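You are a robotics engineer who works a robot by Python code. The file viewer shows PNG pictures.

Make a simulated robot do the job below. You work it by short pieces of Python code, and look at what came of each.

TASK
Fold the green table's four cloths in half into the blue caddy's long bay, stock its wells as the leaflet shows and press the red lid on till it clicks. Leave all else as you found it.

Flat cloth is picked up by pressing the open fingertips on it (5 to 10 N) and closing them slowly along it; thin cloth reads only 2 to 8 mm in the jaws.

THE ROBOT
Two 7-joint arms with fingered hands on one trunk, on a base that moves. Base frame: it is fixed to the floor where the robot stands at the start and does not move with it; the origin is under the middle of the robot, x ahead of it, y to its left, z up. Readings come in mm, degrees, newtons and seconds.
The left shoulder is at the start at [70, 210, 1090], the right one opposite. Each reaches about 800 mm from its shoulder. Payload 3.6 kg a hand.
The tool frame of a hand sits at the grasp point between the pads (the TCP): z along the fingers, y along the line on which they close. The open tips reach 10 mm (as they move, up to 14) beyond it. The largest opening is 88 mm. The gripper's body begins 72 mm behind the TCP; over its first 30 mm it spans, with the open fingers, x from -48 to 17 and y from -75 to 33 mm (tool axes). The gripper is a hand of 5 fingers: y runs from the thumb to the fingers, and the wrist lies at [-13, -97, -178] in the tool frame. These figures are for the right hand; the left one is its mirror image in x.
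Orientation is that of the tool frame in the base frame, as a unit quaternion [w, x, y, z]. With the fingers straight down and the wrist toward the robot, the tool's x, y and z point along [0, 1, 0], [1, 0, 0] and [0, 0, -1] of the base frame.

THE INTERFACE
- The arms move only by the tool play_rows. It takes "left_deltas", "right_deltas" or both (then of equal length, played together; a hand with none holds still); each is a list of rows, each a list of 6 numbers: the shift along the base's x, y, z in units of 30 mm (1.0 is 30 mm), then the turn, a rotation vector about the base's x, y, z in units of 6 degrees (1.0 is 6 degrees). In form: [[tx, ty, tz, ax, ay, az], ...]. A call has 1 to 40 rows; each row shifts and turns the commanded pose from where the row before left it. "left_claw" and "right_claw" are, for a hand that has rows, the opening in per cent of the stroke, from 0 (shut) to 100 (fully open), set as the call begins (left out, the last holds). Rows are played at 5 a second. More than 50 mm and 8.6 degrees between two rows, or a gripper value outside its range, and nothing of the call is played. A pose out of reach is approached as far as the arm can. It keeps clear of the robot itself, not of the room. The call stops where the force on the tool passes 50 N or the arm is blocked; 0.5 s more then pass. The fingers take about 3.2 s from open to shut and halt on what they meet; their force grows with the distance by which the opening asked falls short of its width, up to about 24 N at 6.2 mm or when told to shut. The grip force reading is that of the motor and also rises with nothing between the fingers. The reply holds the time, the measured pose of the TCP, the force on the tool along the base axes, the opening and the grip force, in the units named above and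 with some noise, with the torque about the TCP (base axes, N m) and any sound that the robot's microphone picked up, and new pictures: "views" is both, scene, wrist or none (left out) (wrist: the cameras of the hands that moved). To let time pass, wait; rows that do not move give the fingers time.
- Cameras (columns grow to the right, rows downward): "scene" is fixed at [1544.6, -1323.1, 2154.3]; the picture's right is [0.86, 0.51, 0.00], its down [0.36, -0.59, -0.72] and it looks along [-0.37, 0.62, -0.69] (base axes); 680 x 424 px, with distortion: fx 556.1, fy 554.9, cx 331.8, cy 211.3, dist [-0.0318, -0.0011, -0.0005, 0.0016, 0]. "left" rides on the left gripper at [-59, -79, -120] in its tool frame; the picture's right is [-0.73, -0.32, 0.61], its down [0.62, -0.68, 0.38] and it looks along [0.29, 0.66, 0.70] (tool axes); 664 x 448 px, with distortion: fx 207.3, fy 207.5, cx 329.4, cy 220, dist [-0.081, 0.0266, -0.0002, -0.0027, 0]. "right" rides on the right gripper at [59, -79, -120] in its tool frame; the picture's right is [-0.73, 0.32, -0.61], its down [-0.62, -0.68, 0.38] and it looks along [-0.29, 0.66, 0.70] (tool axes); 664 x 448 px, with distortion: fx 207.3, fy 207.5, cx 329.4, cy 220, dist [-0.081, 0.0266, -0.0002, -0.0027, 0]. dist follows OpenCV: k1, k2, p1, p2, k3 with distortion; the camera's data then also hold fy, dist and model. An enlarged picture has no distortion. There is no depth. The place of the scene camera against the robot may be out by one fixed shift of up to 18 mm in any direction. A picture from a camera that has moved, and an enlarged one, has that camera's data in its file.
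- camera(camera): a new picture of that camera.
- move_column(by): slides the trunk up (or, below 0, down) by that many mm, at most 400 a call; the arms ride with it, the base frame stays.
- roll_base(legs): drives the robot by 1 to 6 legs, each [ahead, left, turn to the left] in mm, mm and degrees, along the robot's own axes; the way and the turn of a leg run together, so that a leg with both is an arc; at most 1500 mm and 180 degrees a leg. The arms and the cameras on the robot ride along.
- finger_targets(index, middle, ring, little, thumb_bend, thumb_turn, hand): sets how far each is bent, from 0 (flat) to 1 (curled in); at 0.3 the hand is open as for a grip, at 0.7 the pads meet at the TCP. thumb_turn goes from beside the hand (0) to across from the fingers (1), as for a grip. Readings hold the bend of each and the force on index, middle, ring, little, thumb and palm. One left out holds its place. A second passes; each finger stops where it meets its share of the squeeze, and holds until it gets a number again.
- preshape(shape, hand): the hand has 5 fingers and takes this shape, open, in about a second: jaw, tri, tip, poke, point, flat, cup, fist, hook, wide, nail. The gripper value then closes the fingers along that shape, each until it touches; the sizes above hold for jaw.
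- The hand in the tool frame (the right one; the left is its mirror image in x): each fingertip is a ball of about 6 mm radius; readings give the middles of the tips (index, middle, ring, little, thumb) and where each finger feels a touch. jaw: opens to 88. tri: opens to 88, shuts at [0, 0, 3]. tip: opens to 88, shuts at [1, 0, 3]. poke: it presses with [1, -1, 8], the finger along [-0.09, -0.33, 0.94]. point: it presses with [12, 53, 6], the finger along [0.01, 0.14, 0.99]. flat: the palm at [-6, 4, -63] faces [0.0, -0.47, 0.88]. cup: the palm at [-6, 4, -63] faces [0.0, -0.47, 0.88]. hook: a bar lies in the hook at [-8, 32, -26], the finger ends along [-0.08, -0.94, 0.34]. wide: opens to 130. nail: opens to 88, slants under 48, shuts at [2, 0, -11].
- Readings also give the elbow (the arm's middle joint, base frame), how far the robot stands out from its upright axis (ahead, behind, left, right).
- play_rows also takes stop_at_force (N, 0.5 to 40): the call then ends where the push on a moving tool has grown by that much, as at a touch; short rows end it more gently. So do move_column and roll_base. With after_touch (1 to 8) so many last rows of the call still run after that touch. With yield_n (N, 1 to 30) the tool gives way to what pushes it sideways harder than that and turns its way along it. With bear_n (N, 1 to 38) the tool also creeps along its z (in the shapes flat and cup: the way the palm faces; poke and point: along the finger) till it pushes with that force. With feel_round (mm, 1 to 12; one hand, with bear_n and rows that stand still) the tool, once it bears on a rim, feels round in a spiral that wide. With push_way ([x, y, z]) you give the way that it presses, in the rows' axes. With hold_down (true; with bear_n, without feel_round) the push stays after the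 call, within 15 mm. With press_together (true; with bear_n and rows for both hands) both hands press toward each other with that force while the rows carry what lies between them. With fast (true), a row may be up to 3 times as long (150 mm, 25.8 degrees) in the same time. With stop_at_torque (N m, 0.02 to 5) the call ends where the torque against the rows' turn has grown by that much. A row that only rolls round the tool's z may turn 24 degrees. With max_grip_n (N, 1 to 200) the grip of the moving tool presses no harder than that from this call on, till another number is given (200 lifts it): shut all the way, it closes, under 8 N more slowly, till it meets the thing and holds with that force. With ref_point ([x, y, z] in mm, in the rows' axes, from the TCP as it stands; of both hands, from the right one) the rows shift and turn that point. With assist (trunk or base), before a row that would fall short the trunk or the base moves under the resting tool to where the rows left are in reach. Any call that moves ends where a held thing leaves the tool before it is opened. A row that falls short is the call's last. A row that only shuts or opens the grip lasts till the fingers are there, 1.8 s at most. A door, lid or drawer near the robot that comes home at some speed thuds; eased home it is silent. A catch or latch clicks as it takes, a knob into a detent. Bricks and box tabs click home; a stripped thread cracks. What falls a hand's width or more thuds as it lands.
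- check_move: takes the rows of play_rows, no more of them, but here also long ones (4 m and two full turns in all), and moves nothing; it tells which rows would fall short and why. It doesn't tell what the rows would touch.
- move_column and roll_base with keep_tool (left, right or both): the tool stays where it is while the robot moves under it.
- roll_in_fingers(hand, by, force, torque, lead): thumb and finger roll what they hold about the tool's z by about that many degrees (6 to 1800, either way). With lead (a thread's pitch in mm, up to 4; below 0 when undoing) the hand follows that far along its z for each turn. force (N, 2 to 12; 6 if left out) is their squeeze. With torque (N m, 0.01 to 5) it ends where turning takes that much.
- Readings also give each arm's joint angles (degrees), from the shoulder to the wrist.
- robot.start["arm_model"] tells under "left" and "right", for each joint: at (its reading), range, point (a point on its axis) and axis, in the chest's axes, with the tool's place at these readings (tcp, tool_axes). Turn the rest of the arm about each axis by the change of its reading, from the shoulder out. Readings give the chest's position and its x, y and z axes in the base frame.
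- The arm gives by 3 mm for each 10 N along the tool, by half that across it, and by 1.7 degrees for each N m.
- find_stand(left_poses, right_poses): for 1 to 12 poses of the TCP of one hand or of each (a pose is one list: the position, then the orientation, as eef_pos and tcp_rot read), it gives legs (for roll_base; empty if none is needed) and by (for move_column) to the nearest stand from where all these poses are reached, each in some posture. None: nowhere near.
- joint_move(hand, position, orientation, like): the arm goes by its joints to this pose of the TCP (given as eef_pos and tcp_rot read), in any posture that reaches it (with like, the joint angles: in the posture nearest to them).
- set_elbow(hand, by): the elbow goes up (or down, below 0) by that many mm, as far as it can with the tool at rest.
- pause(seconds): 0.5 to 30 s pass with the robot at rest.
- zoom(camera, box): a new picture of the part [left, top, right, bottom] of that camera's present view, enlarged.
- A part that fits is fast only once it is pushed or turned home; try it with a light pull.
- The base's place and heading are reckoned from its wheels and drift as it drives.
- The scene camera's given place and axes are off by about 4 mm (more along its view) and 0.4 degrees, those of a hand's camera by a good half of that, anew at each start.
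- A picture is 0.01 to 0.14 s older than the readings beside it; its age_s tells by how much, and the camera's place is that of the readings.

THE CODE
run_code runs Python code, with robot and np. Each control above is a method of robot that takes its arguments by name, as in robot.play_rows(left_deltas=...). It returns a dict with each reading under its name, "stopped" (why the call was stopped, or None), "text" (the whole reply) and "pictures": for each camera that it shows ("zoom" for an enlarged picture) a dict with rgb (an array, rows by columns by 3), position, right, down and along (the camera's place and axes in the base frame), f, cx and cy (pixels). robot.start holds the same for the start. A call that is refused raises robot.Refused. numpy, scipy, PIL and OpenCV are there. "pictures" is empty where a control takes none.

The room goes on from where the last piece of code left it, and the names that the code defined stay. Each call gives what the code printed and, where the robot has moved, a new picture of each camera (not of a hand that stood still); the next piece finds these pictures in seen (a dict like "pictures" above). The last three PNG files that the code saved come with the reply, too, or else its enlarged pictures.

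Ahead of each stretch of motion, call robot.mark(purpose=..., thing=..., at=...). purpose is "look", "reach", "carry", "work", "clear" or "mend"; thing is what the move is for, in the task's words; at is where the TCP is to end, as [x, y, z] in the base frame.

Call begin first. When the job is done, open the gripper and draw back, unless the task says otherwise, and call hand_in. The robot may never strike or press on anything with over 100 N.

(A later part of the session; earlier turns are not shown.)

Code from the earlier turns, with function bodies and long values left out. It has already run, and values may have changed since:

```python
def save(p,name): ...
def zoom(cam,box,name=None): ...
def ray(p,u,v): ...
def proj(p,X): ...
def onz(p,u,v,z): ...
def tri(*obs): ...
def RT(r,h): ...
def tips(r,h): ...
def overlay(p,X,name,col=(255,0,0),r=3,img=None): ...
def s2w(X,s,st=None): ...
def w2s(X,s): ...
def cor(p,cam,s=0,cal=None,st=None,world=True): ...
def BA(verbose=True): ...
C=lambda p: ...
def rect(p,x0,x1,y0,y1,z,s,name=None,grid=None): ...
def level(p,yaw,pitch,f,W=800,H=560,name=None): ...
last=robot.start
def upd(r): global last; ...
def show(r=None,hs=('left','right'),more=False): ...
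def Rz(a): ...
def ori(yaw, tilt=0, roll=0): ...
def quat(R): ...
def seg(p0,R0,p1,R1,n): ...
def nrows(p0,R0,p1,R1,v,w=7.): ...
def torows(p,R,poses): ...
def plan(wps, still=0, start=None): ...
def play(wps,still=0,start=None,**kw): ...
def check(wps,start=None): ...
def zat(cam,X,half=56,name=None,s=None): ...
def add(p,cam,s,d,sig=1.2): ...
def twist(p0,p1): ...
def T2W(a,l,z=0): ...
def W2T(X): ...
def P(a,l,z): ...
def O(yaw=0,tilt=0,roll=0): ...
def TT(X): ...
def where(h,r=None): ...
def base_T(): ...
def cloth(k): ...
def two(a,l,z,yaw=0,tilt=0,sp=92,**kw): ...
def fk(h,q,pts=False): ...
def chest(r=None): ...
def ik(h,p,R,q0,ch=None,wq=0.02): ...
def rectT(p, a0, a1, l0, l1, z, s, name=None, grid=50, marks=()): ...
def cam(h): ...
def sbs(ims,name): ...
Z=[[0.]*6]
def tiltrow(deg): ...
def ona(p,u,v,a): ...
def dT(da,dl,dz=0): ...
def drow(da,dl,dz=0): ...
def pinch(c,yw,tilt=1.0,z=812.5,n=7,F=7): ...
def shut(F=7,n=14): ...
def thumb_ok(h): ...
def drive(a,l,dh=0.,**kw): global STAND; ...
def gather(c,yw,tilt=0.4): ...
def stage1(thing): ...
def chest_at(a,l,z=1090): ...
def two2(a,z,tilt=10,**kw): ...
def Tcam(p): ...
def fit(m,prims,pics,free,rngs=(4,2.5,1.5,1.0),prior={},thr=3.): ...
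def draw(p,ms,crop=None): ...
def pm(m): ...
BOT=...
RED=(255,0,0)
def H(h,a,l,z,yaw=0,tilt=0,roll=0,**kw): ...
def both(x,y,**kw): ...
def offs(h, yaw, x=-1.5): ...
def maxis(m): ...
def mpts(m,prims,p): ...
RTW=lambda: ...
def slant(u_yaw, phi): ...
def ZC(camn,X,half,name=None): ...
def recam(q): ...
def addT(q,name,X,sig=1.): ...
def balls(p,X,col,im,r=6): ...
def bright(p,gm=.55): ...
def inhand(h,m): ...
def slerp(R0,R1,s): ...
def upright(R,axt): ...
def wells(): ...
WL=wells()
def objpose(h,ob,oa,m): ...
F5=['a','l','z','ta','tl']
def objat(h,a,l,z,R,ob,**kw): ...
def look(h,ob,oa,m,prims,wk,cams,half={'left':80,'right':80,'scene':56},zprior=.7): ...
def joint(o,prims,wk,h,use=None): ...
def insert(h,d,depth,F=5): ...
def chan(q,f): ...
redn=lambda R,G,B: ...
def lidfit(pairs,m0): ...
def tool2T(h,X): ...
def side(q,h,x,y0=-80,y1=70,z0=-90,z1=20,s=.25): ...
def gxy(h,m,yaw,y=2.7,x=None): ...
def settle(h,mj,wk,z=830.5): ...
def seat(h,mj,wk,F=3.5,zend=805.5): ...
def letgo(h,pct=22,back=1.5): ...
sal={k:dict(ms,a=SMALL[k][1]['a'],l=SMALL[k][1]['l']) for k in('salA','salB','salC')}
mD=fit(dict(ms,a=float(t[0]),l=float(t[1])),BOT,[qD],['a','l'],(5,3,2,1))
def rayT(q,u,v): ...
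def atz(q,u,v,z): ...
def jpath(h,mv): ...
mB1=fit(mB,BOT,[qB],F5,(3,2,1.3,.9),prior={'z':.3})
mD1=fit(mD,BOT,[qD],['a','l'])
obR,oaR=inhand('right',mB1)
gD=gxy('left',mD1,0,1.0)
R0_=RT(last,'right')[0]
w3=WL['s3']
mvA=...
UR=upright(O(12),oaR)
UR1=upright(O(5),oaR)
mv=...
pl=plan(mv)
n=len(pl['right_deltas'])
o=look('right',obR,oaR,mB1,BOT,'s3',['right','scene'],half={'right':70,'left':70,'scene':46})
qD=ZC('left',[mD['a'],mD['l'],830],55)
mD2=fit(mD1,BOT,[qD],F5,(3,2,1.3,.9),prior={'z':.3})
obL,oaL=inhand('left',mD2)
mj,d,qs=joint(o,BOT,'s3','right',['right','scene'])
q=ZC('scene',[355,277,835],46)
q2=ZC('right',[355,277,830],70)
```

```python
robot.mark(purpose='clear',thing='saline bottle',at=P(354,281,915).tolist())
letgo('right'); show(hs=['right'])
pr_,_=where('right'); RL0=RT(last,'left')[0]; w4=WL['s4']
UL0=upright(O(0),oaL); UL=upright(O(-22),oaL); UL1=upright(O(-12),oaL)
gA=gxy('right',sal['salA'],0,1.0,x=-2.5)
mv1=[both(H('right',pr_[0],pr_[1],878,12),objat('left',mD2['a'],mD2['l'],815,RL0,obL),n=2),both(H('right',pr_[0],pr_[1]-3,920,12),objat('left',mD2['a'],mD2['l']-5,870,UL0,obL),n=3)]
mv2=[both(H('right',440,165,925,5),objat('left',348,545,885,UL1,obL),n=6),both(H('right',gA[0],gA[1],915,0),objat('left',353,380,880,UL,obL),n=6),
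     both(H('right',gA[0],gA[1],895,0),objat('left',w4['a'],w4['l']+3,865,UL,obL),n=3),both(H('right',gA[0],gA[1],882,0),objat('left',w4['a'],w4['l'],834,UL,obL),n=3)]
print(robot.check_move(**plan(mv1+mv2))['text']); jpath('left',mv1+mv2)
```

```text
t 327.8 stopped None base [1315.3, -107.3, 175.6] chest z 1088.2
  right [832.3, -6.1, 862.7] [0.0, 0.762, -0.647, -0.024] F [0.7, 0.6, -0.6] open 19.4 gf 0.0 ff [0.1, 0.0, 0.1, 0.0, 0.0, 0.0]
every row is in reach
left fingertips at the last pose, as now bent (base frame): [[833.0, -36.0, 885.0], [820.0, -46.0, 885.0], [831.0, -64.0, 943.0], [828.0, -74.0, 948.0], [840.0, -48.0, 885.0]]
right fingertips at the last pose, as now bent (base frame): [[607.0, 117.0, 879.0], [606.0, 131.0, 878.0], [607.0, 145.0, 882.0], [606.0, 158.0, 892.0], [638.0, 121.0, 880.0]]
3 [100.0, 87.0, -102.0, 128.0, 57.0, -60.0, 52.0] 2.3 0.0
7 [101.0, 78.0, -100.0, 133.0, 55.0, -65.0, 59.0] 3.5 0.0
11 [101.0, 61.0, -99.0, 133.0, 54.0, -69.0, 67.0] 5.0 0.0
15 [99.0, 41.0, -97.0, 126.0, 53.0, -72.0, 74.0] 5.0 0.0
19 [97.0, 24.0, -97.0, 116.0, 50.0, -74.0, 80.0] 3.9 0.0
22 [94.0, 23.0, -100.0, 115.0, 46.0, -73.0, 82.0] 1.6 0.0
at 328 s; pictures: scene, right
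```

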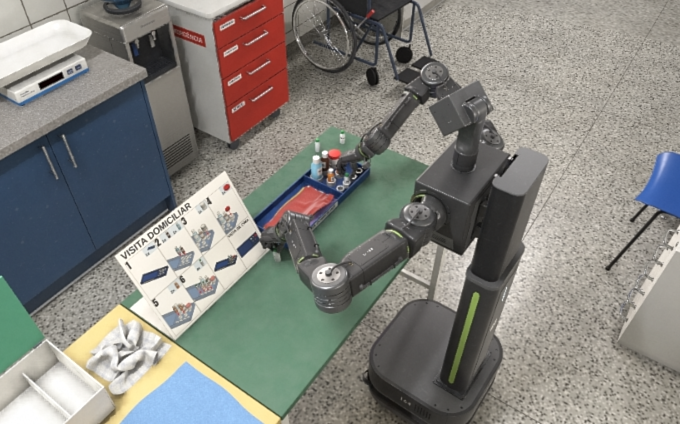

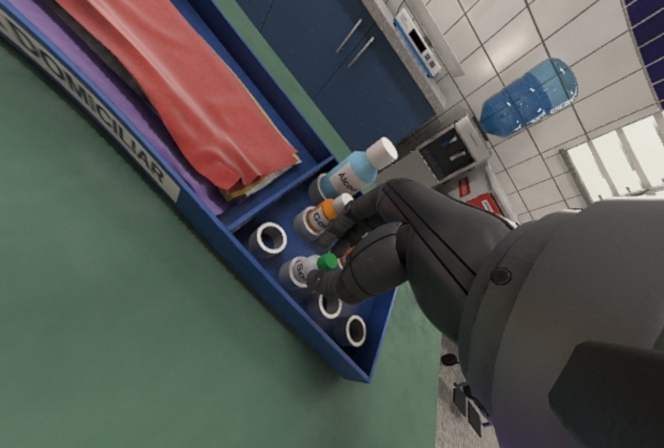

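```python
UL=upright(O(-32),oaL); UL1=upright(O(-16),oaL)
mv2=[both(H('right',440,165,925,5),objat('left',348,545,885,UL1,obL),n=6),both(H('right',gA[0],gA[1],915,0),objat('left',353,380,880,UL,obL),n=6),
     both(H('right',gA[0],gA[1],895,0),objat('left',w4['a'],w4['l']+3,865,UL,obL),n=3),both(H('right',gA[0],gA[1],882,0),objat('left',w4['a'],w4['l'],834,UL,obL),n=3)]
robot.mark(purpose='carry',thing='saline bottle',at=(P(w4['a'],w4['l'],834)-UL@obL).tolist())
play(mv1); show()
if not last.get('stopped') and last['left_gripper_force']>4:
    play(mv2,right_claw=38); show(more=True)
    print(where('left'),where('right'))
    o=look('left',obL,oaL,mD2,BOT,'s4',['left','scene'],half={'right':70,'left':70,'scene':46})
    qA=ZC('right',[sal['salA']['a'],sal['salA']['l'],830],60); mA=fit(sal['salA'],BOT,[qA],['a','l']); print(mA)
    sbs([draw(qA,[(mA,BOT,RED)])],'b.png')
```

```text
t 329.4 stopped None base [1315.3, -107.3, 175.6] chest z 1088.2
  left [827.6, -413.8, 924.3] [-0.048, -0.689, 0.723, 0.028] F [-0.1, 0.3, 0.2] open 0.7 gf 6.6 ff [11.7, 9.9, 0.0, 0.0, 6.9, 0.1]
  right [832.4, -3.0, 920.9] [0.002, 0.762, -0.648, 0.002] F [0.3, -0.1, -0.1] open 19.4 gf 0.1 ff [0.1, 0.0, 0.0, 0.0, 0.0, 0.0]
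t 334.3 stopped None base [1315.3, -107.3, 175.6] chest z 1089.2
  left [830.1, -42.9, 889.1] [-0.041, -0.464, 0.884, 0.043] F [-0.1, 0.6, 0.6] open 0.7 gf 6.9 ff [6.5, 8.7, 0.0, 0.0, 6.7, 0.0]
    joints [92.9, 27.1, -99.3, 116.6, 46.4, -64.4, 71.6] elbow [936.0, -405.0, 1099.0] T [-0.12, -0.06, 0.03] tips [[-7.6, 1.6, 3.8], [7.9, 8.0, 3.6], [21.5, -3.3, -54.2], [31.2, -5.2, -58.5], [-0.1, -10.2, 2.2]]
  right [622.4, 121.8, 881.3] [-0.001, -0.692, 0.722, 0.0] F [-0.2, 0.5, -0.6] open 32.4 gf 0.0 ff [0.0, 0.0, 0.0, 0.0, 0.1, 0.0]
    joints [101.3, 25.6, -118.8, 63.2, 84.5, -43.7, 44.3] elbow [987.0, 237.0, 1132.0] T [-0.1, 0.03, 0.06] tips [[4.7, 21.8, 2.9], [-9.0, 23.1, 3.7], [-23.3, 23.3, -0.2], [-36.0, 24.5, -10.2], [0.0, -23.0, 2.0]]
(array([354.2, 317.3, 889.1]), array([-31.9,   6.6,   1.9])) (array([569.2, 162.2, 881.3]), array([0.2, 0.1, 0.1]))
left obj [355.8, 319.26, 835.31, 1.66, 0.13] (44, 49, 0.03) well 355.71 316.1 (54, 56, 0.09) well-obj -0.08 -3.16
scene obj [355.24, 319.93, 834.81, 2.07, -3.58] (44, 54, 0.13) well 354.85 317.67 (56, 59, 0.11) well-obj -0.38 -2.26
{'z': 800.5, 'r': 9.55, 'hb': 38, 'rc': 6.1, 'hc': 11, 'h': 57.2, 'a': np.float64(567.7089392333162), 'l': np.float64(161.61845339195108), '_q': (62, 62, 0.07)}
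at 334 s; pictures: scene, right, left, a.png, b.png
```

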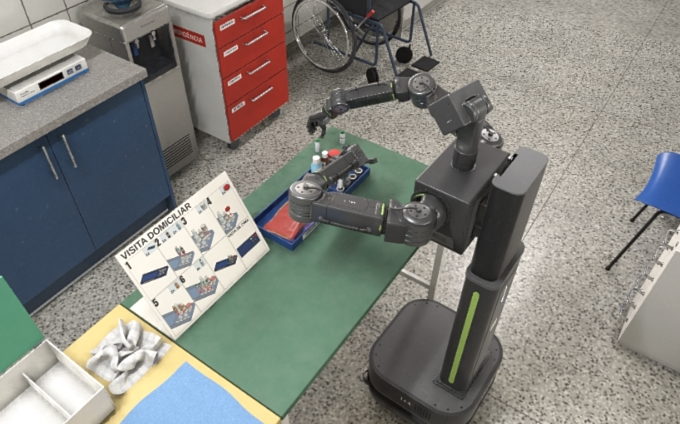

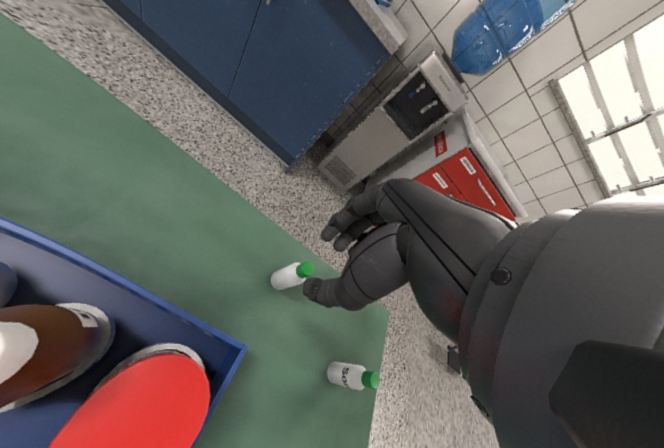

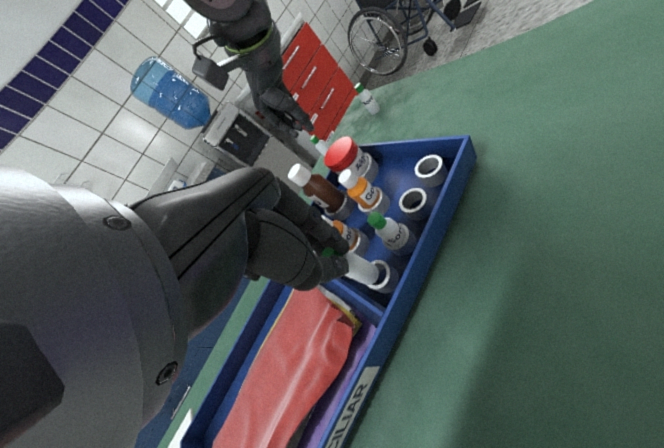

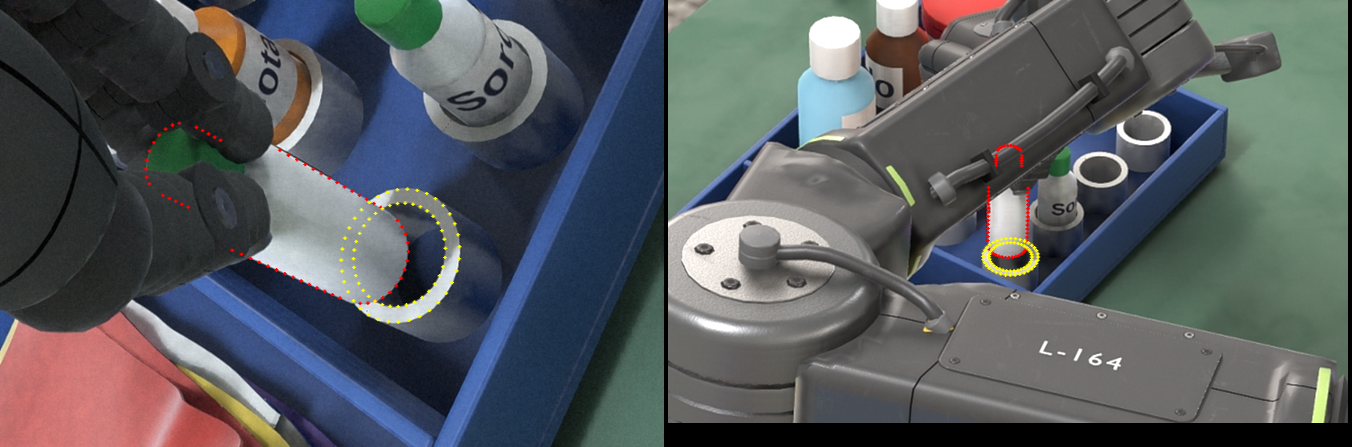

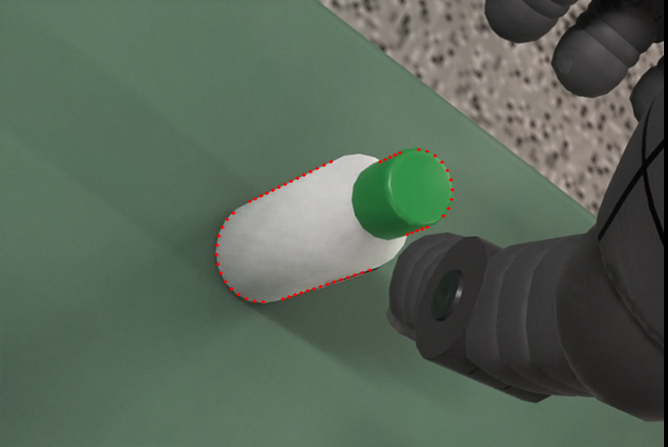

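```python
mj,d,qs=joint(o,BOT,'s4','left',['left','scene'])
mj_l,d_l,_=joint(o,BOT,'s4','left',['left'])
if np.hypot(mj['ta']-mj_l['ta'],mj['tl']-mj_l['tl'])>3 or abs(mj['z']-mj_l['z'])>2: mj=mj_l; print('left only')
robot.mark(purpose='carry',thing='saline bottle',at=P(354,314.5,862.5).tolist())
m=seat('left',mj,'s4'); print(where('left'))
q=ZC('scene',[355,317,835],46); q2=ZC('left',[355,317,830],70)
sbs([q['rgb'],q2['rgb']],'a.png')
```

```text
joint [355.25, 320.62, 836.34, 0.96, -0.03] (88, 99, 0.05) well-obj [0.44, -3.18]
joint [355.6, 320.59, 835.66, 1.33, 0.13] (44, 51, 0.03) well-obj [0.1, -3.15]
t 336.8 stopped stopped in row 9 (left hand): the force on the tool changed by as much as was asked; the commanded pose now lies on the row's line, as far along as the tool got base [1315.3, -107.3, 175.6] chest z 1089.1
  left [829.8, -40.2, 862.7] [-0.048, -0.464, 0.884, 0.045] F [0.0, 0.2, 2.1] open 0.7 gf 10.1 ff [8.1, 12.1, 0.0, 0.0, 9.4, 0.1]
    joints [89.3, 26.2, -100.8, 115.8, 40.8, -64.1, 73.2] elbow [934.0, -401.0, 1080.0] T [-0.06, -0.05, 0.03] tips [[-7.9, 1.6, 4.4], [7.3, 8.5, 3.6], [21.5, -3.3, -54.2], [31.2, -5.2, -58.5], [-0.1, -10.2, 2.2]]
foot now at 356.4 318.1 810.0
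(array([354.6, 314.6, 862.7]), array([-31.8,   7.1,   2.5]))
at 337 s; pictures: scene, left, a.png
```

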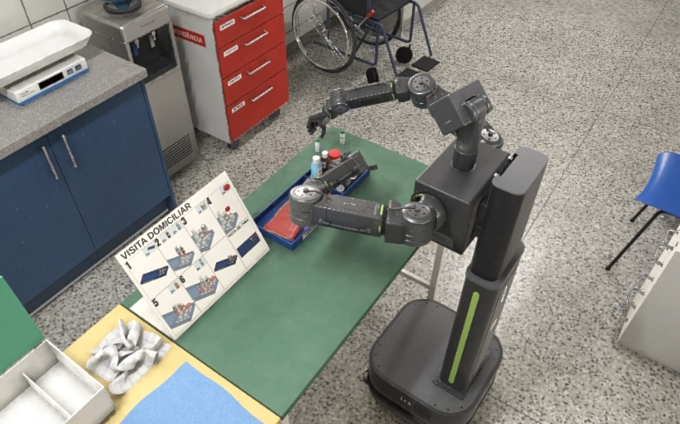

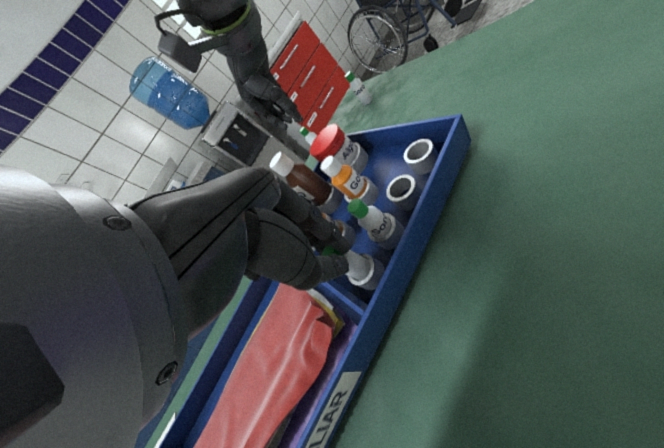

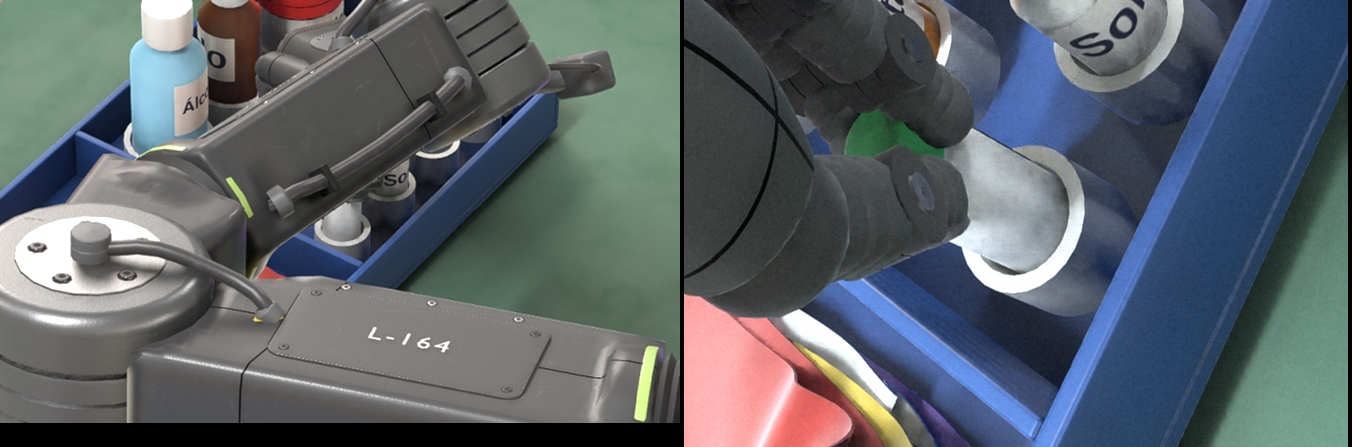

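```python
robot.mark(purpose='clear',thing='saline bottle',at=P(353,316,925).tolist())
letgo('left'); show(hs=['left'])
pl_,_=where('left'); RL0=RT(last,'left')[0]
gA=gxy('right',mA,0,1.0,x=-2.8)
robot.mark(purpose='reach',thing='saline bottle',at=P(gA[0],gA[1],855).tolist())
mv=[both({'left':(P(pl_[0],pl_[1],878),RL0)},H('right',gA[0],gA[1],872,0),n=2),both(H('left',pl_[0]-3,pl_[1]+3,920,-32,4),H('right',gA[0],gA[1],855,0),n=3)]
play(mv); show()
if not last.get('stopped'):
    mv=[H('left',310,450,960,-22,v=28),H('left',250,620,970,-10,v=28)]
    pl=plan(mv); n=len(pl['left_deltas']); print(n)
    r=upd(robot.play_rows(left_deltas=pl['left_deltas'],right_deltas=Z*n,left_claw=60,right_claw=0,max_grip_n=10)); show(more=True)
    print(where('left'),where('right'))
    qA=ZC('right',[mA['a'],mA['l'],830],55); mA1=fit(mA,BOT,[qA],F5,(3,2,1.3,.9),prior={'z':.3}); print(mA1)
    q=ZC('scene',[420,250,840],70)
    sbs([draw(qA,[(mA1,BOT,RED)]),q['rgb']],'a.png')
```

```text
t 338.5 stopped None base [1315.3, -107.3, 175.6] chest z 1089.2
  left [831.5, -41.0, 863.5] [-0.048, -0.464, 0.884, 0.045] F [0.2, 0.4, 0.1] open 20.9 gf 0.1 ff [0.0, 0.1, 0.0, 0.0, 0.0, 0.0]
t 340.0 stopped None base [1315.3, -107.3, 175.6] chest z 1089.1
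  left [835.1, -44.0, 920.0] [-0.016, -0.465, 0.884, 0.031] F [0.0, 0.0, -0.1] open 21.2 gf 0.0 ff [0.0, 0.1, 0.0, 0.0, 0.0, 0.0]
  right [622.7, 119.6, 854.4] [-0.001, -0.692, 0.722, -0.001] F [0.6, 1.1, 0.0] open 32.4 gf 0.1 ff [0.0, 0.1, 0.0, 0.0, 0.0, 0.1]
13
t 343.9 stopped None base [1315.3, -107.3, 175.6] chest z 1088.8
  left [907.9, -317.8, 968.7] [-0.001, -0.609, 0.793, 0.001] F [-0.3, 1.1, 0.1] open 51.8 gf 0.1 ff [0.0, 0.0, 0.1, 0.0, 0.0, 0.0]
    joints [108.7, 82.9, -94.2, 144.3, 73.4, -73.5, 54.2] elbow [1143.0, -608.0, 1108.0] T [-0.16, -0.05, 0.07] tips [[-7.0, 32.2, 2.9], [7.5, 31.6, 3.0], [20.4, -6.2, -47.1], [31.3, -7.1, -52.6], [0.5, -33.5, 2.1]]
  right [623.1, 119.7, 855.1] [-0.001, -0.692, 0.722, 0.0] F [0.1, 0.3, -0.3] open 4.0 gf 6.8 ff [2.3, 4.1, 0.1, 0.0, 5.5, 0.0]
    joints [98.4, 25.0, -119.1, 62.3, 82.2, -41.6, 46.0] elbow [984.0, 234.0, 1117.0] T [-0.06, 0.02, 0.01] tips [[6.8, 5.0, 2.4], [-9.6, 6.1, 3.3], [-23.0, -0.9, 0.1], [-37.0, 2.1, -10.7], [0.8, -10.7, 1.9]]
(array([263.9, 588.3, 968.7]), array([-12.3,   0.2,   0. ])) (array([568.5, 164.3, 855.1]), array([0.2, 0.1, 0.1]))
{'z': np.float64(800.482826058919), 'r': 9.55, 'hb': 38, 'rc': 6.1, 'hc': 11, 'h': 57.2, 'a': np.float64(565.4475332292437), 'l': np.float64(164.58063240499524), '_q': (53, 56, 0.04), 'ta': np.float64(2.671316374981485), 'tl': np.float64(-4.0039924977121615)}
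at 344 s; pictures: scene, right, left, a.png
```

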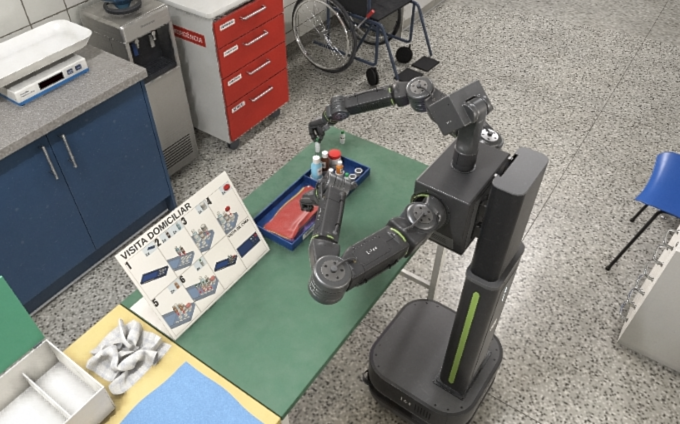

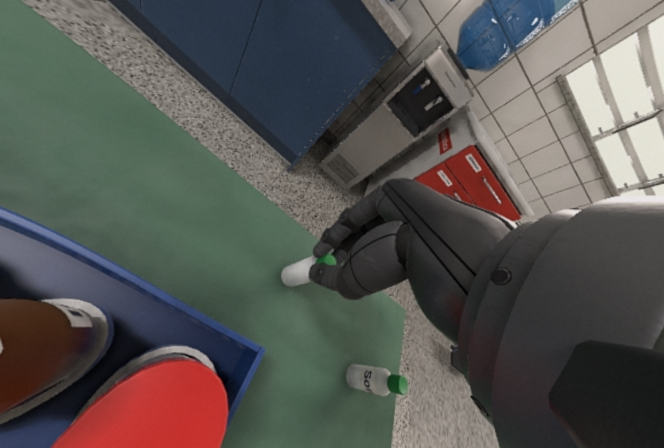

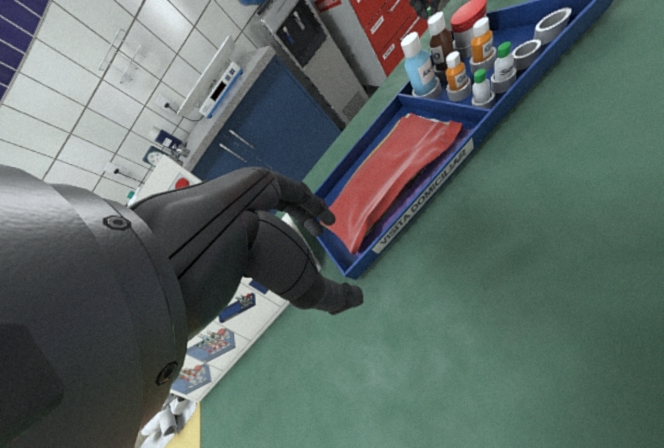

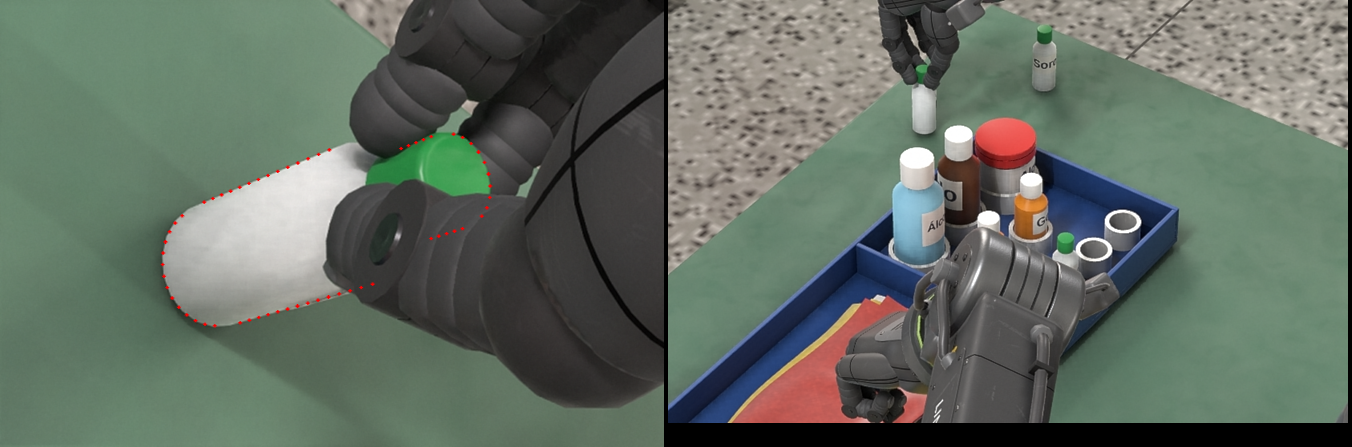

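```python
print(last['text'][:900])
obR,oaR=inhand('right',mA1); R0_=RT(last,'right')[0]; w2=WL['s2']
UR0=upright(O(0),oaR); UR1=upright(O(5),oaR); UR=upright(O(10),oaR)
mv=[objat('right',mA1['a'],mA1['l'],815,R0_,obR,n=2),objat('right',mA1['a']-8,mA1['l']-4,875,UR0,obR,n=3),objat('right',480,145,892,UR0,obR,v=28),objat('right',390,155,888,UR1,obR,v=28),objat('right',355,205,875,UR,obR,v=22),objat('right',w2['a'],w2['l'],860,UR,obR,v=18),objat('right',w2['a'],w2['l'],834,UR,obR,v=11)]
print(robot.check_move(**plan(mv))['text'])
robot.mark(purpose='carry',thing='saline bottle',at=(P(w2['a'],w2['l'],834)-UR@obR).tolist())
play(mv); show(more=True); print(where('right'))
o=look('right',obR,oaR,mA1,BOT,'s2',['right','scene'],half={'right':70,'left':70,'scene':46})
```

```text
time_s: 343.9
left_eef_pos: [907.9, -317.8, 968.7]
left_tcp_rot: [-0.001, -0.609, 0.793, 0.001]
left_force: [-0.3, 1.1, 0.1]
left_ft_torque: [-0.16, -0.05, 0.07]
left_opening: 51.8
left_gripper_force: 0.1
left_shape: tri
left_bend: [0.46, 0.47, 0.95, 0.97, 0.47, 1.0]
left_finger forces: [0.0, 0.0, 0.1, 0.0, 0.0, 0.0]
left_fingertips: [[-7.0, 32.2, 2.9], [7.5, 31.6, 3.0], [20.4, -6.2, -47.1], [31.3, -7.1, -52.6], [0.5, -33.5, 2.1]]
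left_joint angles: [108.7, 82.9, -94.2, 144.3, 73.4, -73.5, 54.2]
left_elbow: [1143.0, -608.0, 1108.0]
left hand out of reach, approached as far as the arm can: row 12 (row 12: joint 4 at its end (1 is at the shoulder); short by 9.0 mm and 1.0 degrees)
right_eef_pos: [623.1, 119.7, 855.1]
right_tcp_rot: [-0.001, -0.692, 0.722, 0.0]
right_force: [0.1, 0.3, -0.3]
right_ft_torque: [-0.06, 0.02, 0.01]
right_opening: 4.0
right_gripper_force: 6.8
right_shape: jaw
rig
every row is in reach
right fingertips at the last pose, as now bent (base frame): [[828.0, 27.0, 885.0], [825.0, 43.0, 886.0], [830.0, 56.0, 890.0], [826.0, 68.0, 901.0], [843.0, 34.0, 886.0]]
t 348.4 stopped None base [1315.3, -107.3, 175.6] chest z 1089.9
  left [907.8, -317.8, 968.6] [0.0, -0.609, 0.793, 0.0] F [0.2, 0.5, -0.2] open 51.8 gf 0.1 ff [0.1, 0.0, 0.1, 0.1, 0.1, 0.0]
    joints [108.5, 82.8, -94.4, 144.3, 73.2, -73.4, 54.2] elbow [1142.0, -608.0, 1109.0] T [-0.07, 0.02, 0.06] tips [[-7.0, 32.2, 2.9], [7.5, 31.6, 3.0], [20.4, -6.2, -47.1], [31.3, -7.1, -52.6], [0.5, -33.5, 2.1]]
  right [832.2, 33.3, 889.0] [-0.005, 0.748, -0.663, -0.04] F [1.1, -0.2, 0.1] open 4.3 gf 6.5 ff [2.3, 6.2, 0.0, 0.0, 5.8, 0.0]
    joints [114.9, 38.4, -123.6, 124.6, 52.1, -59.9, 87.9] elbow [1038.0, 295.0, 1183.0] T [0.03, 0.12, -0.02] tips [[5.3, 4.7, 2.6], [-9.3, 5.9, 3.5], [-23.0, -0.9, 0.1], [-37.0, 2.1, -10.7], [-0.4, -11.7, 1.9]]
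(array([355.6, 241. , 889. ]), array([ 9.4,  2.6, -3.8]))
right obj [357.16, 237.88, 834.36, -2.36, 0.06] (54, 55, 0.02) well 354.15 237.76 (51, 53, 0.07) well-obj -3.0 -0.13
scene obj [357.37, 236.57, 834.42, -2.95, -0.23] (58, 64, 0.1) well 354.12 237.88 (60, 64, 0.12) well-obj -3.26 1.31
at 348 s; pictures: scene, right, a.png
```

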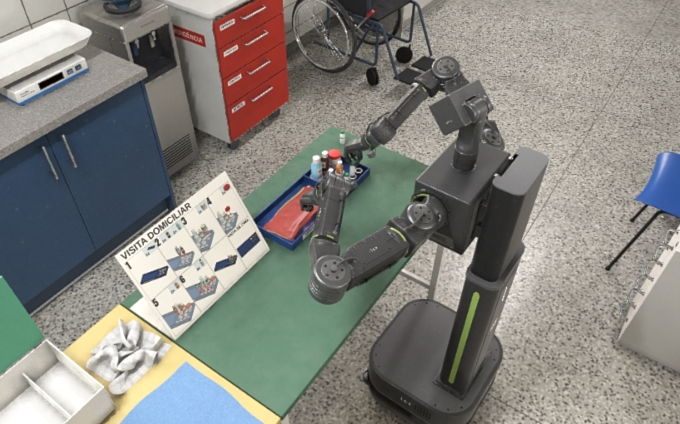

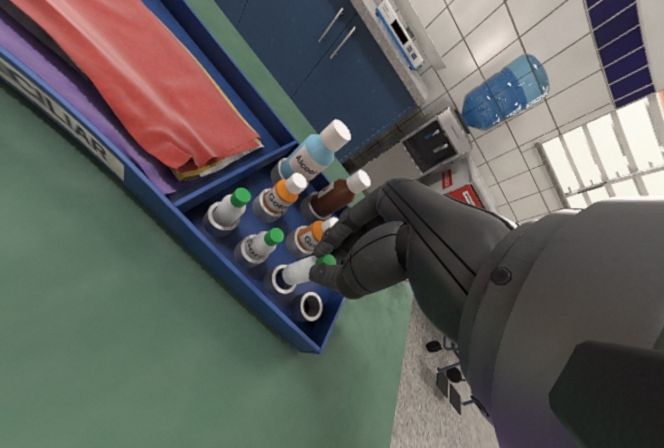

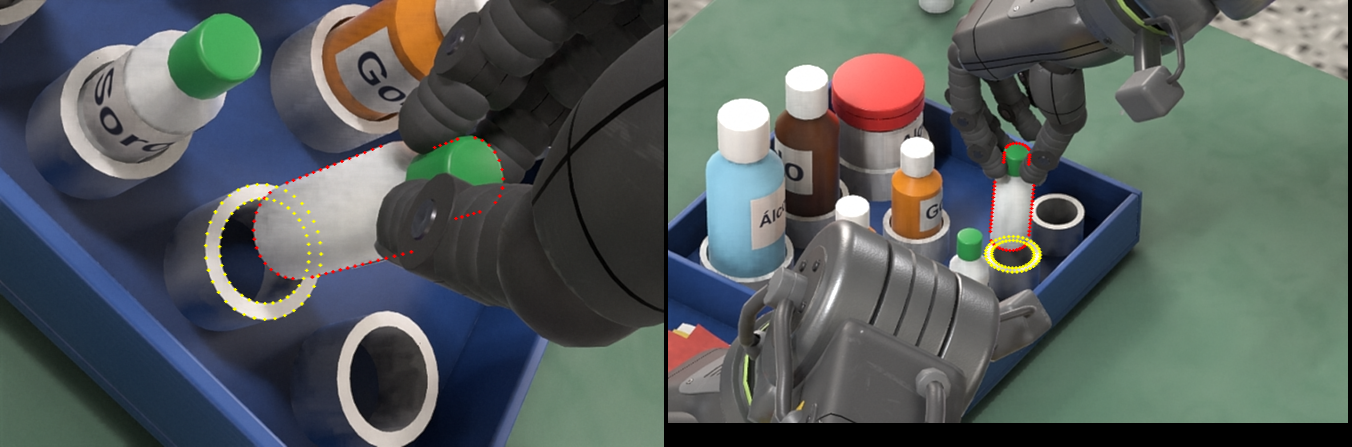

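```python
mj,d,qs=joint(o,BOT,'s2','right',['right','scene'])
robot.mark(purpose='carry',thing='saline bottle',at=P(355,241,863).tolist())
m=seat('right',mj,'s2'); print(where('right'))
q=ZC('scene',[355,237,835],46); q2=ZC('right',[355,237,830],70)
sbs([q['rgb'],q2['rgb']],'a.png')
```

```text
joint [357.07, 238.4, 836.6, -3.31, 0.41] (109, 115, 0.11) well-obj [-1.94, -0.79]
t 350.9 stopped stopped in row 9 (right hand): the force on the tool changed by as much as was asked; the commanded pose now lies on the row's line, as far along as the tool got base [1315.3, -107.3, 175.6] chest z 1088.7
  right [830.9, 34.4, 862.0] [-0.019, 0.749, -0.662, -0.018] F [0.9, -0.1, 1.1] open 5.0 gf 8.5 ff [2.8, 5.3, 0.0, 0.0, 6.8, 0.1]
    joints [112.2, 37.3, -125.1, 121.7, 52.5, -57.2, 87.1] elbow [1030.0, 292.0, 1171.0] T [0.01, 0.12, 0.01] tips [[5.3, 4.7, 2.6], [-9.3, 5.9, 3.5], [-23.0, -0.9, 0.1], [-37.0, 2.1, -10.7], [0.8, -11.0, 1.8]]
foot now at 355.7 237.7 809.6
(array([357., 240., 862.]), array([ 9.7, -0.3, -3. ]))
at 351 s; pictures: scene, right, a.png
```

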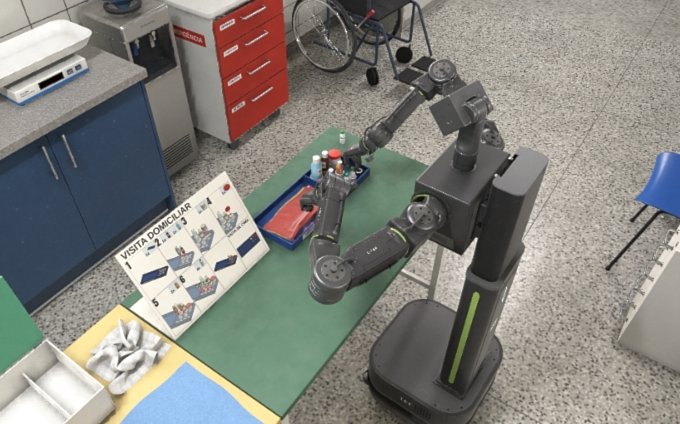

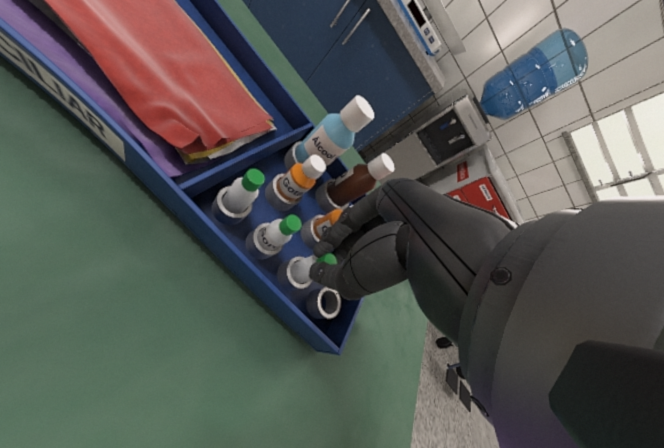

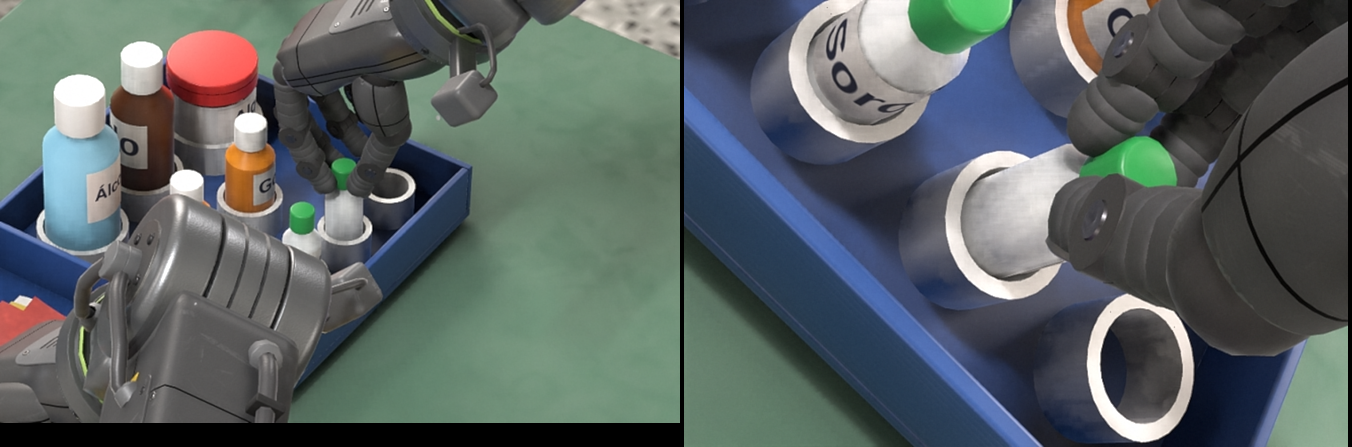

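```python
robot.mark(purpose='clear',thing='saline bottle',at=P(356,239,905).tolist())
letgo('right'); pr_,_=where('right'); R0_=RT(last,'right')[0]
play([{'right':(P(pr_[0],pr_[1],877),R0_),'n':2},H('right',pr_[0],pr_[1]-5,910,9,n=2)])
gC=gxy('right',sal['salC'],0,0.5,x=-2.6)
robot.mark(purpose='reach',thing='saline bottle',at=P(gC[0],gC[1],855).tolist())
play([H('right',400,160,922,5,v=30),H('right',gC[0]-5,gC[1]+5,905,0,v=30),H('right',gC[0],gC[1],882,0,v=12)],right_claw=38); show(hs=['right'],more=True); print(where('right'))
qC=ZC('right',[sal['salC']['a'],sal['salC']['l'],830],60); mC=fit(sal['salC'],BOT,[qC],['a','l']); print(mC)
sbs([draw(qC,[(mC,BOT,RED)])],'a.png')
```

```text
t 356.6 stopped None base [1315.3, -107.3, 175.6] chest z 1089.4
  right [676.1, 218.8, 881.9] [0.002, -0.692, 0.722, -0.002] F [0.2, 0.4, -0.9] open 33.5 gf 0.1 ff [0.0, 0.0, 0.1, 0.0, 0.0, 0.1]
    joints [106.6, 43.0, -123.1, 77.6, 83.2, -40.9, 40.2] elbow [1042.0, 315.0, 1143.0] T [-0.07, 0.11, 0.05] tips [[4.8, 22.3, 3.1], [-8.5, 23.1, 3.2], [-23.4, 23.0, -0.6], [-37.3, 24.8, -10.7], [-0.2, -22.6, 1.6]]
(array([520. ,  62.9, 881.9]), array([ 0.2, -0.3, -0. ]))
{'z': 800.5, 'r': 9.55, 'hb': 38, 'rc': 6.1, 'hc': 11, 'h': 57.2, 'a': np.float64(518.1247998129234), 'l': np.float64(61.762658325661285), '_q': (59, 62, 0.08)}
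at 357 s; pictures: scene, right, a.png
```

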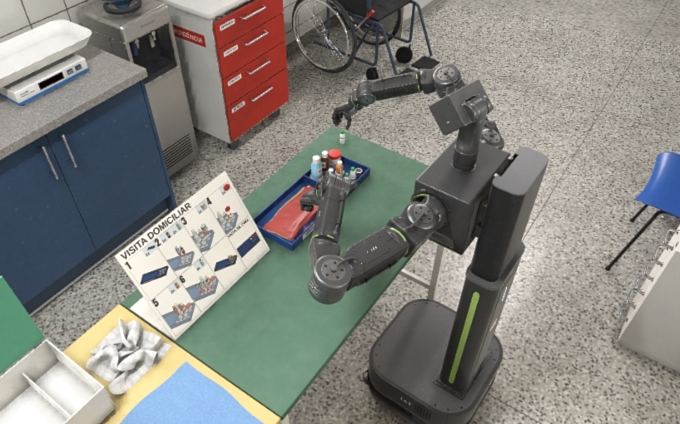

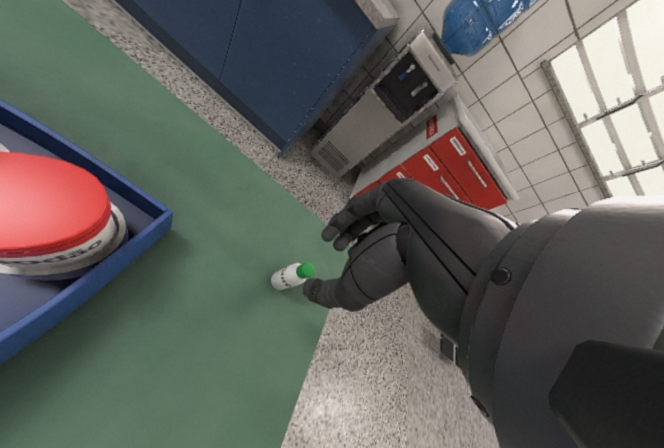

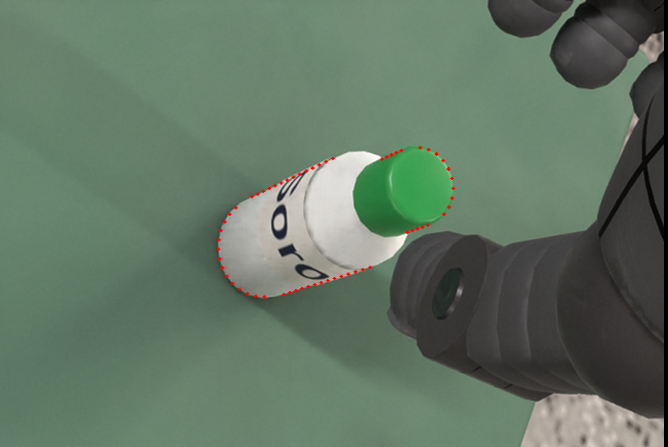

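```python
gC=gxy('right',mC,0,0.5,x=-2.6)
robot.mark(purpose='reach',thing='saline bottle',at=P(gC[0],gC[1],855).tolist())
play([H('right',gC[0],gC[1],855,0,n=3)])
r=upd(robot.play_rows(right_deltas=Z*7,right_claw=0,max_grip_n=10)); show(hs=['right'],more=True); print(where('right'))
qC=ZC('right',[mC['a'],mC['l'],830],55); mC1=fit(mC,BOT,[qC],F5,(3,2,1.3,.9),prior={'z':.3}); print(mC1)
sbs([draw(qC,[(mC1,BOT,RED)])],'a.png')
```

```text
t 360.6 stopped None base [1315.3, -107.3, 175.6] chest z 1089.4
  right [678.1, 217.2, 855.1] [-0.002, -0.692, 0.722, -0.002] F [0.1, 0.2, -0.1] open 4.3 gf 7.6 ff [2.1, 4.5, 0.0, 0.1, 5.3, 0.0]
    joints [103.6, 43.0, -123.4, 77.8, 79.5, -38.0, 43.5] elbow [1040.0, 315.0, 1131.0] T [-0.02, 0.06, 0.02] tips [[4.5, 3.9, 3.2], [-10.3, 7.0, 3.9], [-23.7, 1.0, -0.3], [-34.6, 2.2, -10.5], [-0.3, -9.9, 1.8]]
(array([518. ,  64.4, 855.1]), array([ 0.2, -0. ,  0.3]))
{'z': np.float64(800.5040794240549), 'r': 9.55, 'hb': 38, 'rc': 6.1, 'hc': 11, 'h': 57.2, 'a': np.float64(516.6492663318949), 'l': np.float64(63.42829024349706), '_q': (49, 54, 0.06), 'ta': np.float64(0.9704880832580608), 'tl': np.float64(-3.5443949746272905)}
at 361 s; pictures: scene, right, a.png
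```

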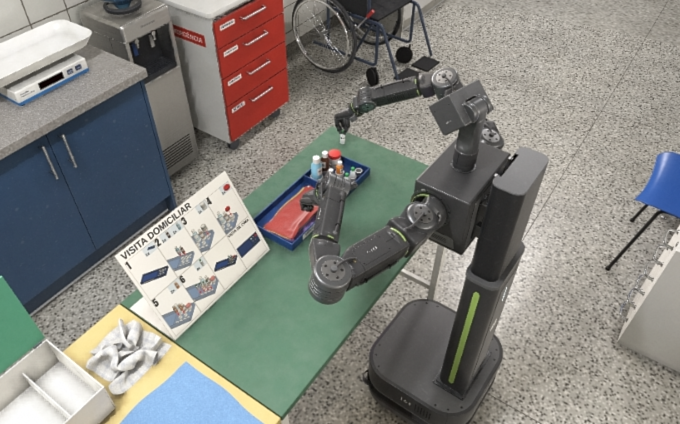

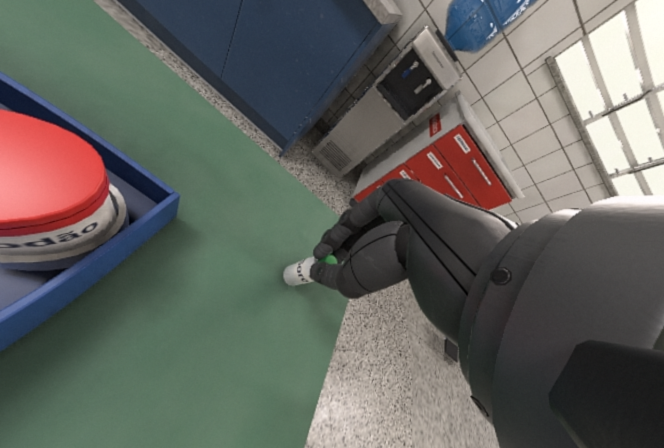

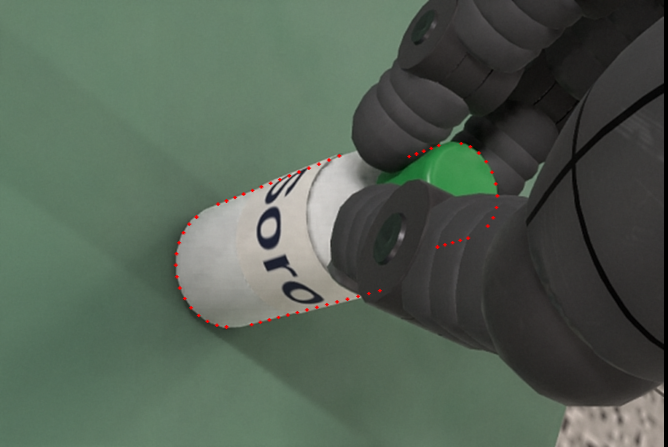

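```python
obR,oaR=inhand('right',mC1); R0_=RT(last,'right')[0]; w1=WL['s1']
UR0=upright(O(2),oaR); UR=upright(O(8),oaR)
mv=[objat('right',mC1['a'],mC1['l'],815,R0_,obR,n=2),objat('right',mC1['a']-35,mC1['l']+12,865,UR0,obR,n=3),objat('right',380,150,874,UR,obR,v=28),objat('right',w1['a']-1,w1['l']-2,862,UR,obR,v=20),objat('right',w1['a']-1,w1['l'],834,UR,obR,v=11)]
print(robot.check_move(**plan(mv))['text'])
robot.mark(purpose='carry',thing='saline bottle',at=(P(w1['a'],w1['l'],834)-UR@obR).tolist())
play(mv); show(hs=['right'],more=True); print(where('right'))
o=look('right',obR,oaR,mC1,BOT,'s1',['right','scene'],half={'right':70,'left':70,'scene':46})
```

```text
every row is in reach
right fingertips at the last pose, as now bent (base frame): [[832.0, 66.0, 885.0], [828.0, 81.0, 885.0], [833.0, 95.0, 890.0], [831.0, 106.0, 900.0], [846.0, 73.0, 886.0]]
t 364.3 stopped None base [1315.3, -107.3, 175.6] chest z 1089.3
  right [835.9, 71.6, 888.8] [-0.015, 0.738, -0.674, -0.029] F [0.3, 0.4, -0.3] open 4.0 gf 7.1 ff [1.4, 6.0, 0.0, 0.0, 5.8, 0.0]
    joints [114.5, 46.0, -123.0, 125.4, 53.9, -59.9, 81.5] elbow [1062.0, 326.0, 1171.0] T [-0.07, 0.04, 0.04] tips [[4.5, 3.9, 3.2], [-9.9, 7.6, 4.4], [-23.7, 1.0, -0.3], [-34.6, 2.2, -10.5], [-0.5, -9.0, 2.5]]
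(array([353.7, 202.6, 888.8]), array([ 7.8,  1. , -3.6]))
right obj [351.2, 197.71, 837.05, 0.14, 1.69] (50, 55, 0.08) well 354.1 197.66 (51, 52, 0.08) well-obj 2.91 -0.04
scene obj [352.52, 195.49, 834.39, 1.05, 1.49] (54, 64, 0.08) well 353.92 197.66 (58, 62, 0.13) well-obj 1.4 2.17
at 364 s; pictures: scene, right, a.png
```

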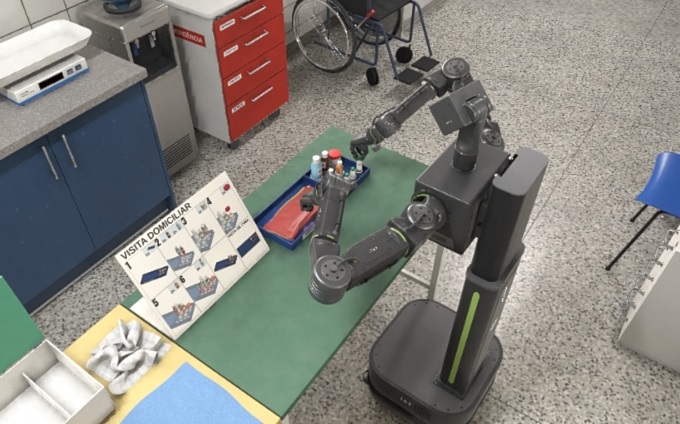

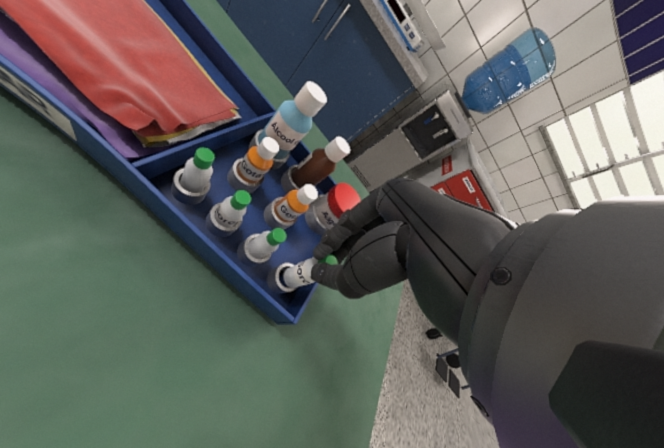

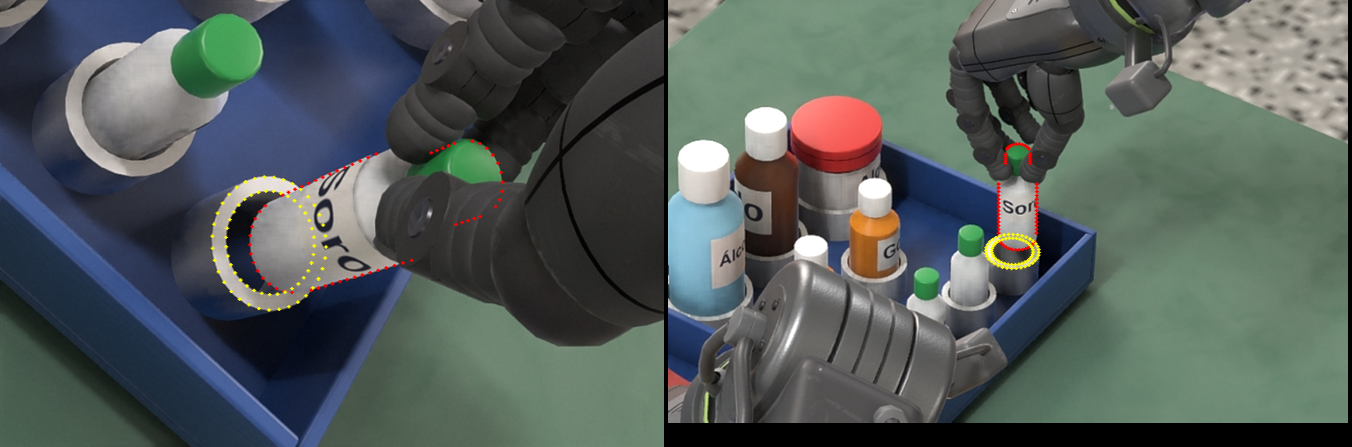

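```python
mj,d,qs=joint(o,BOT,'s1','right',['right','scene'])
sbs([draw(qs[0],[(mj,BOT,RED)]),draw(qs[1],[(mj,BOT,RED)])],'b.png')
robot.mark(purpose='carry',thing='saline bottle',at=P(356,202,863).tolist())
m=seat('right',mj,'s1'); print(where('right'))
q=ZC('scene',[355,197,835],46); q2=ZC('right',[355,197,830],70)
sbs([q['rgb'],q2['rgb']],'a.png')
```

```text
joint [352.26, 197.19, 836.1, 0.8, 1.57] (107, 116, 0.12) well-obj [2.49, 0.35]
t 366.8 stopped stopped in row 9 (right hand): the force on the tool changed by as much as was asked; the commanded pose now lies on the row's line, as far along as the tool got base [1315.3, -107.3, 175.6] chest z 1089.2
  right [834.4, 72.9, 862.1] [0.002, 0.738, -0.674, -0.024] F [0.9, 0.6, 0.2] open 5.0 gf 8.3 ff [2.1, 7.4, 0.0, 0.0, 7.3, 0.1]
    joints [109.7, 47.0, -123.4, 125.0, 47.3, -58.0, 84.4] elbow [1060.0, 330.0, 1151.0] T [-0.05, 0.13, 0.06] tips [[4.5, 3.9, 3.2], [-9.3, 7.7, 3.2], [-23.7, 1.0, -0.3], [-34.6, 2.2, -10.5], [0.4, -10.6, 2.1]]
foot now at 354.6 197.7 809.2
(array([355.2, 201.4, 862.1]), array([ 7.8,  2. , -1.9]))
at 367 s; pictures: scene, right, b.png, a.png
```

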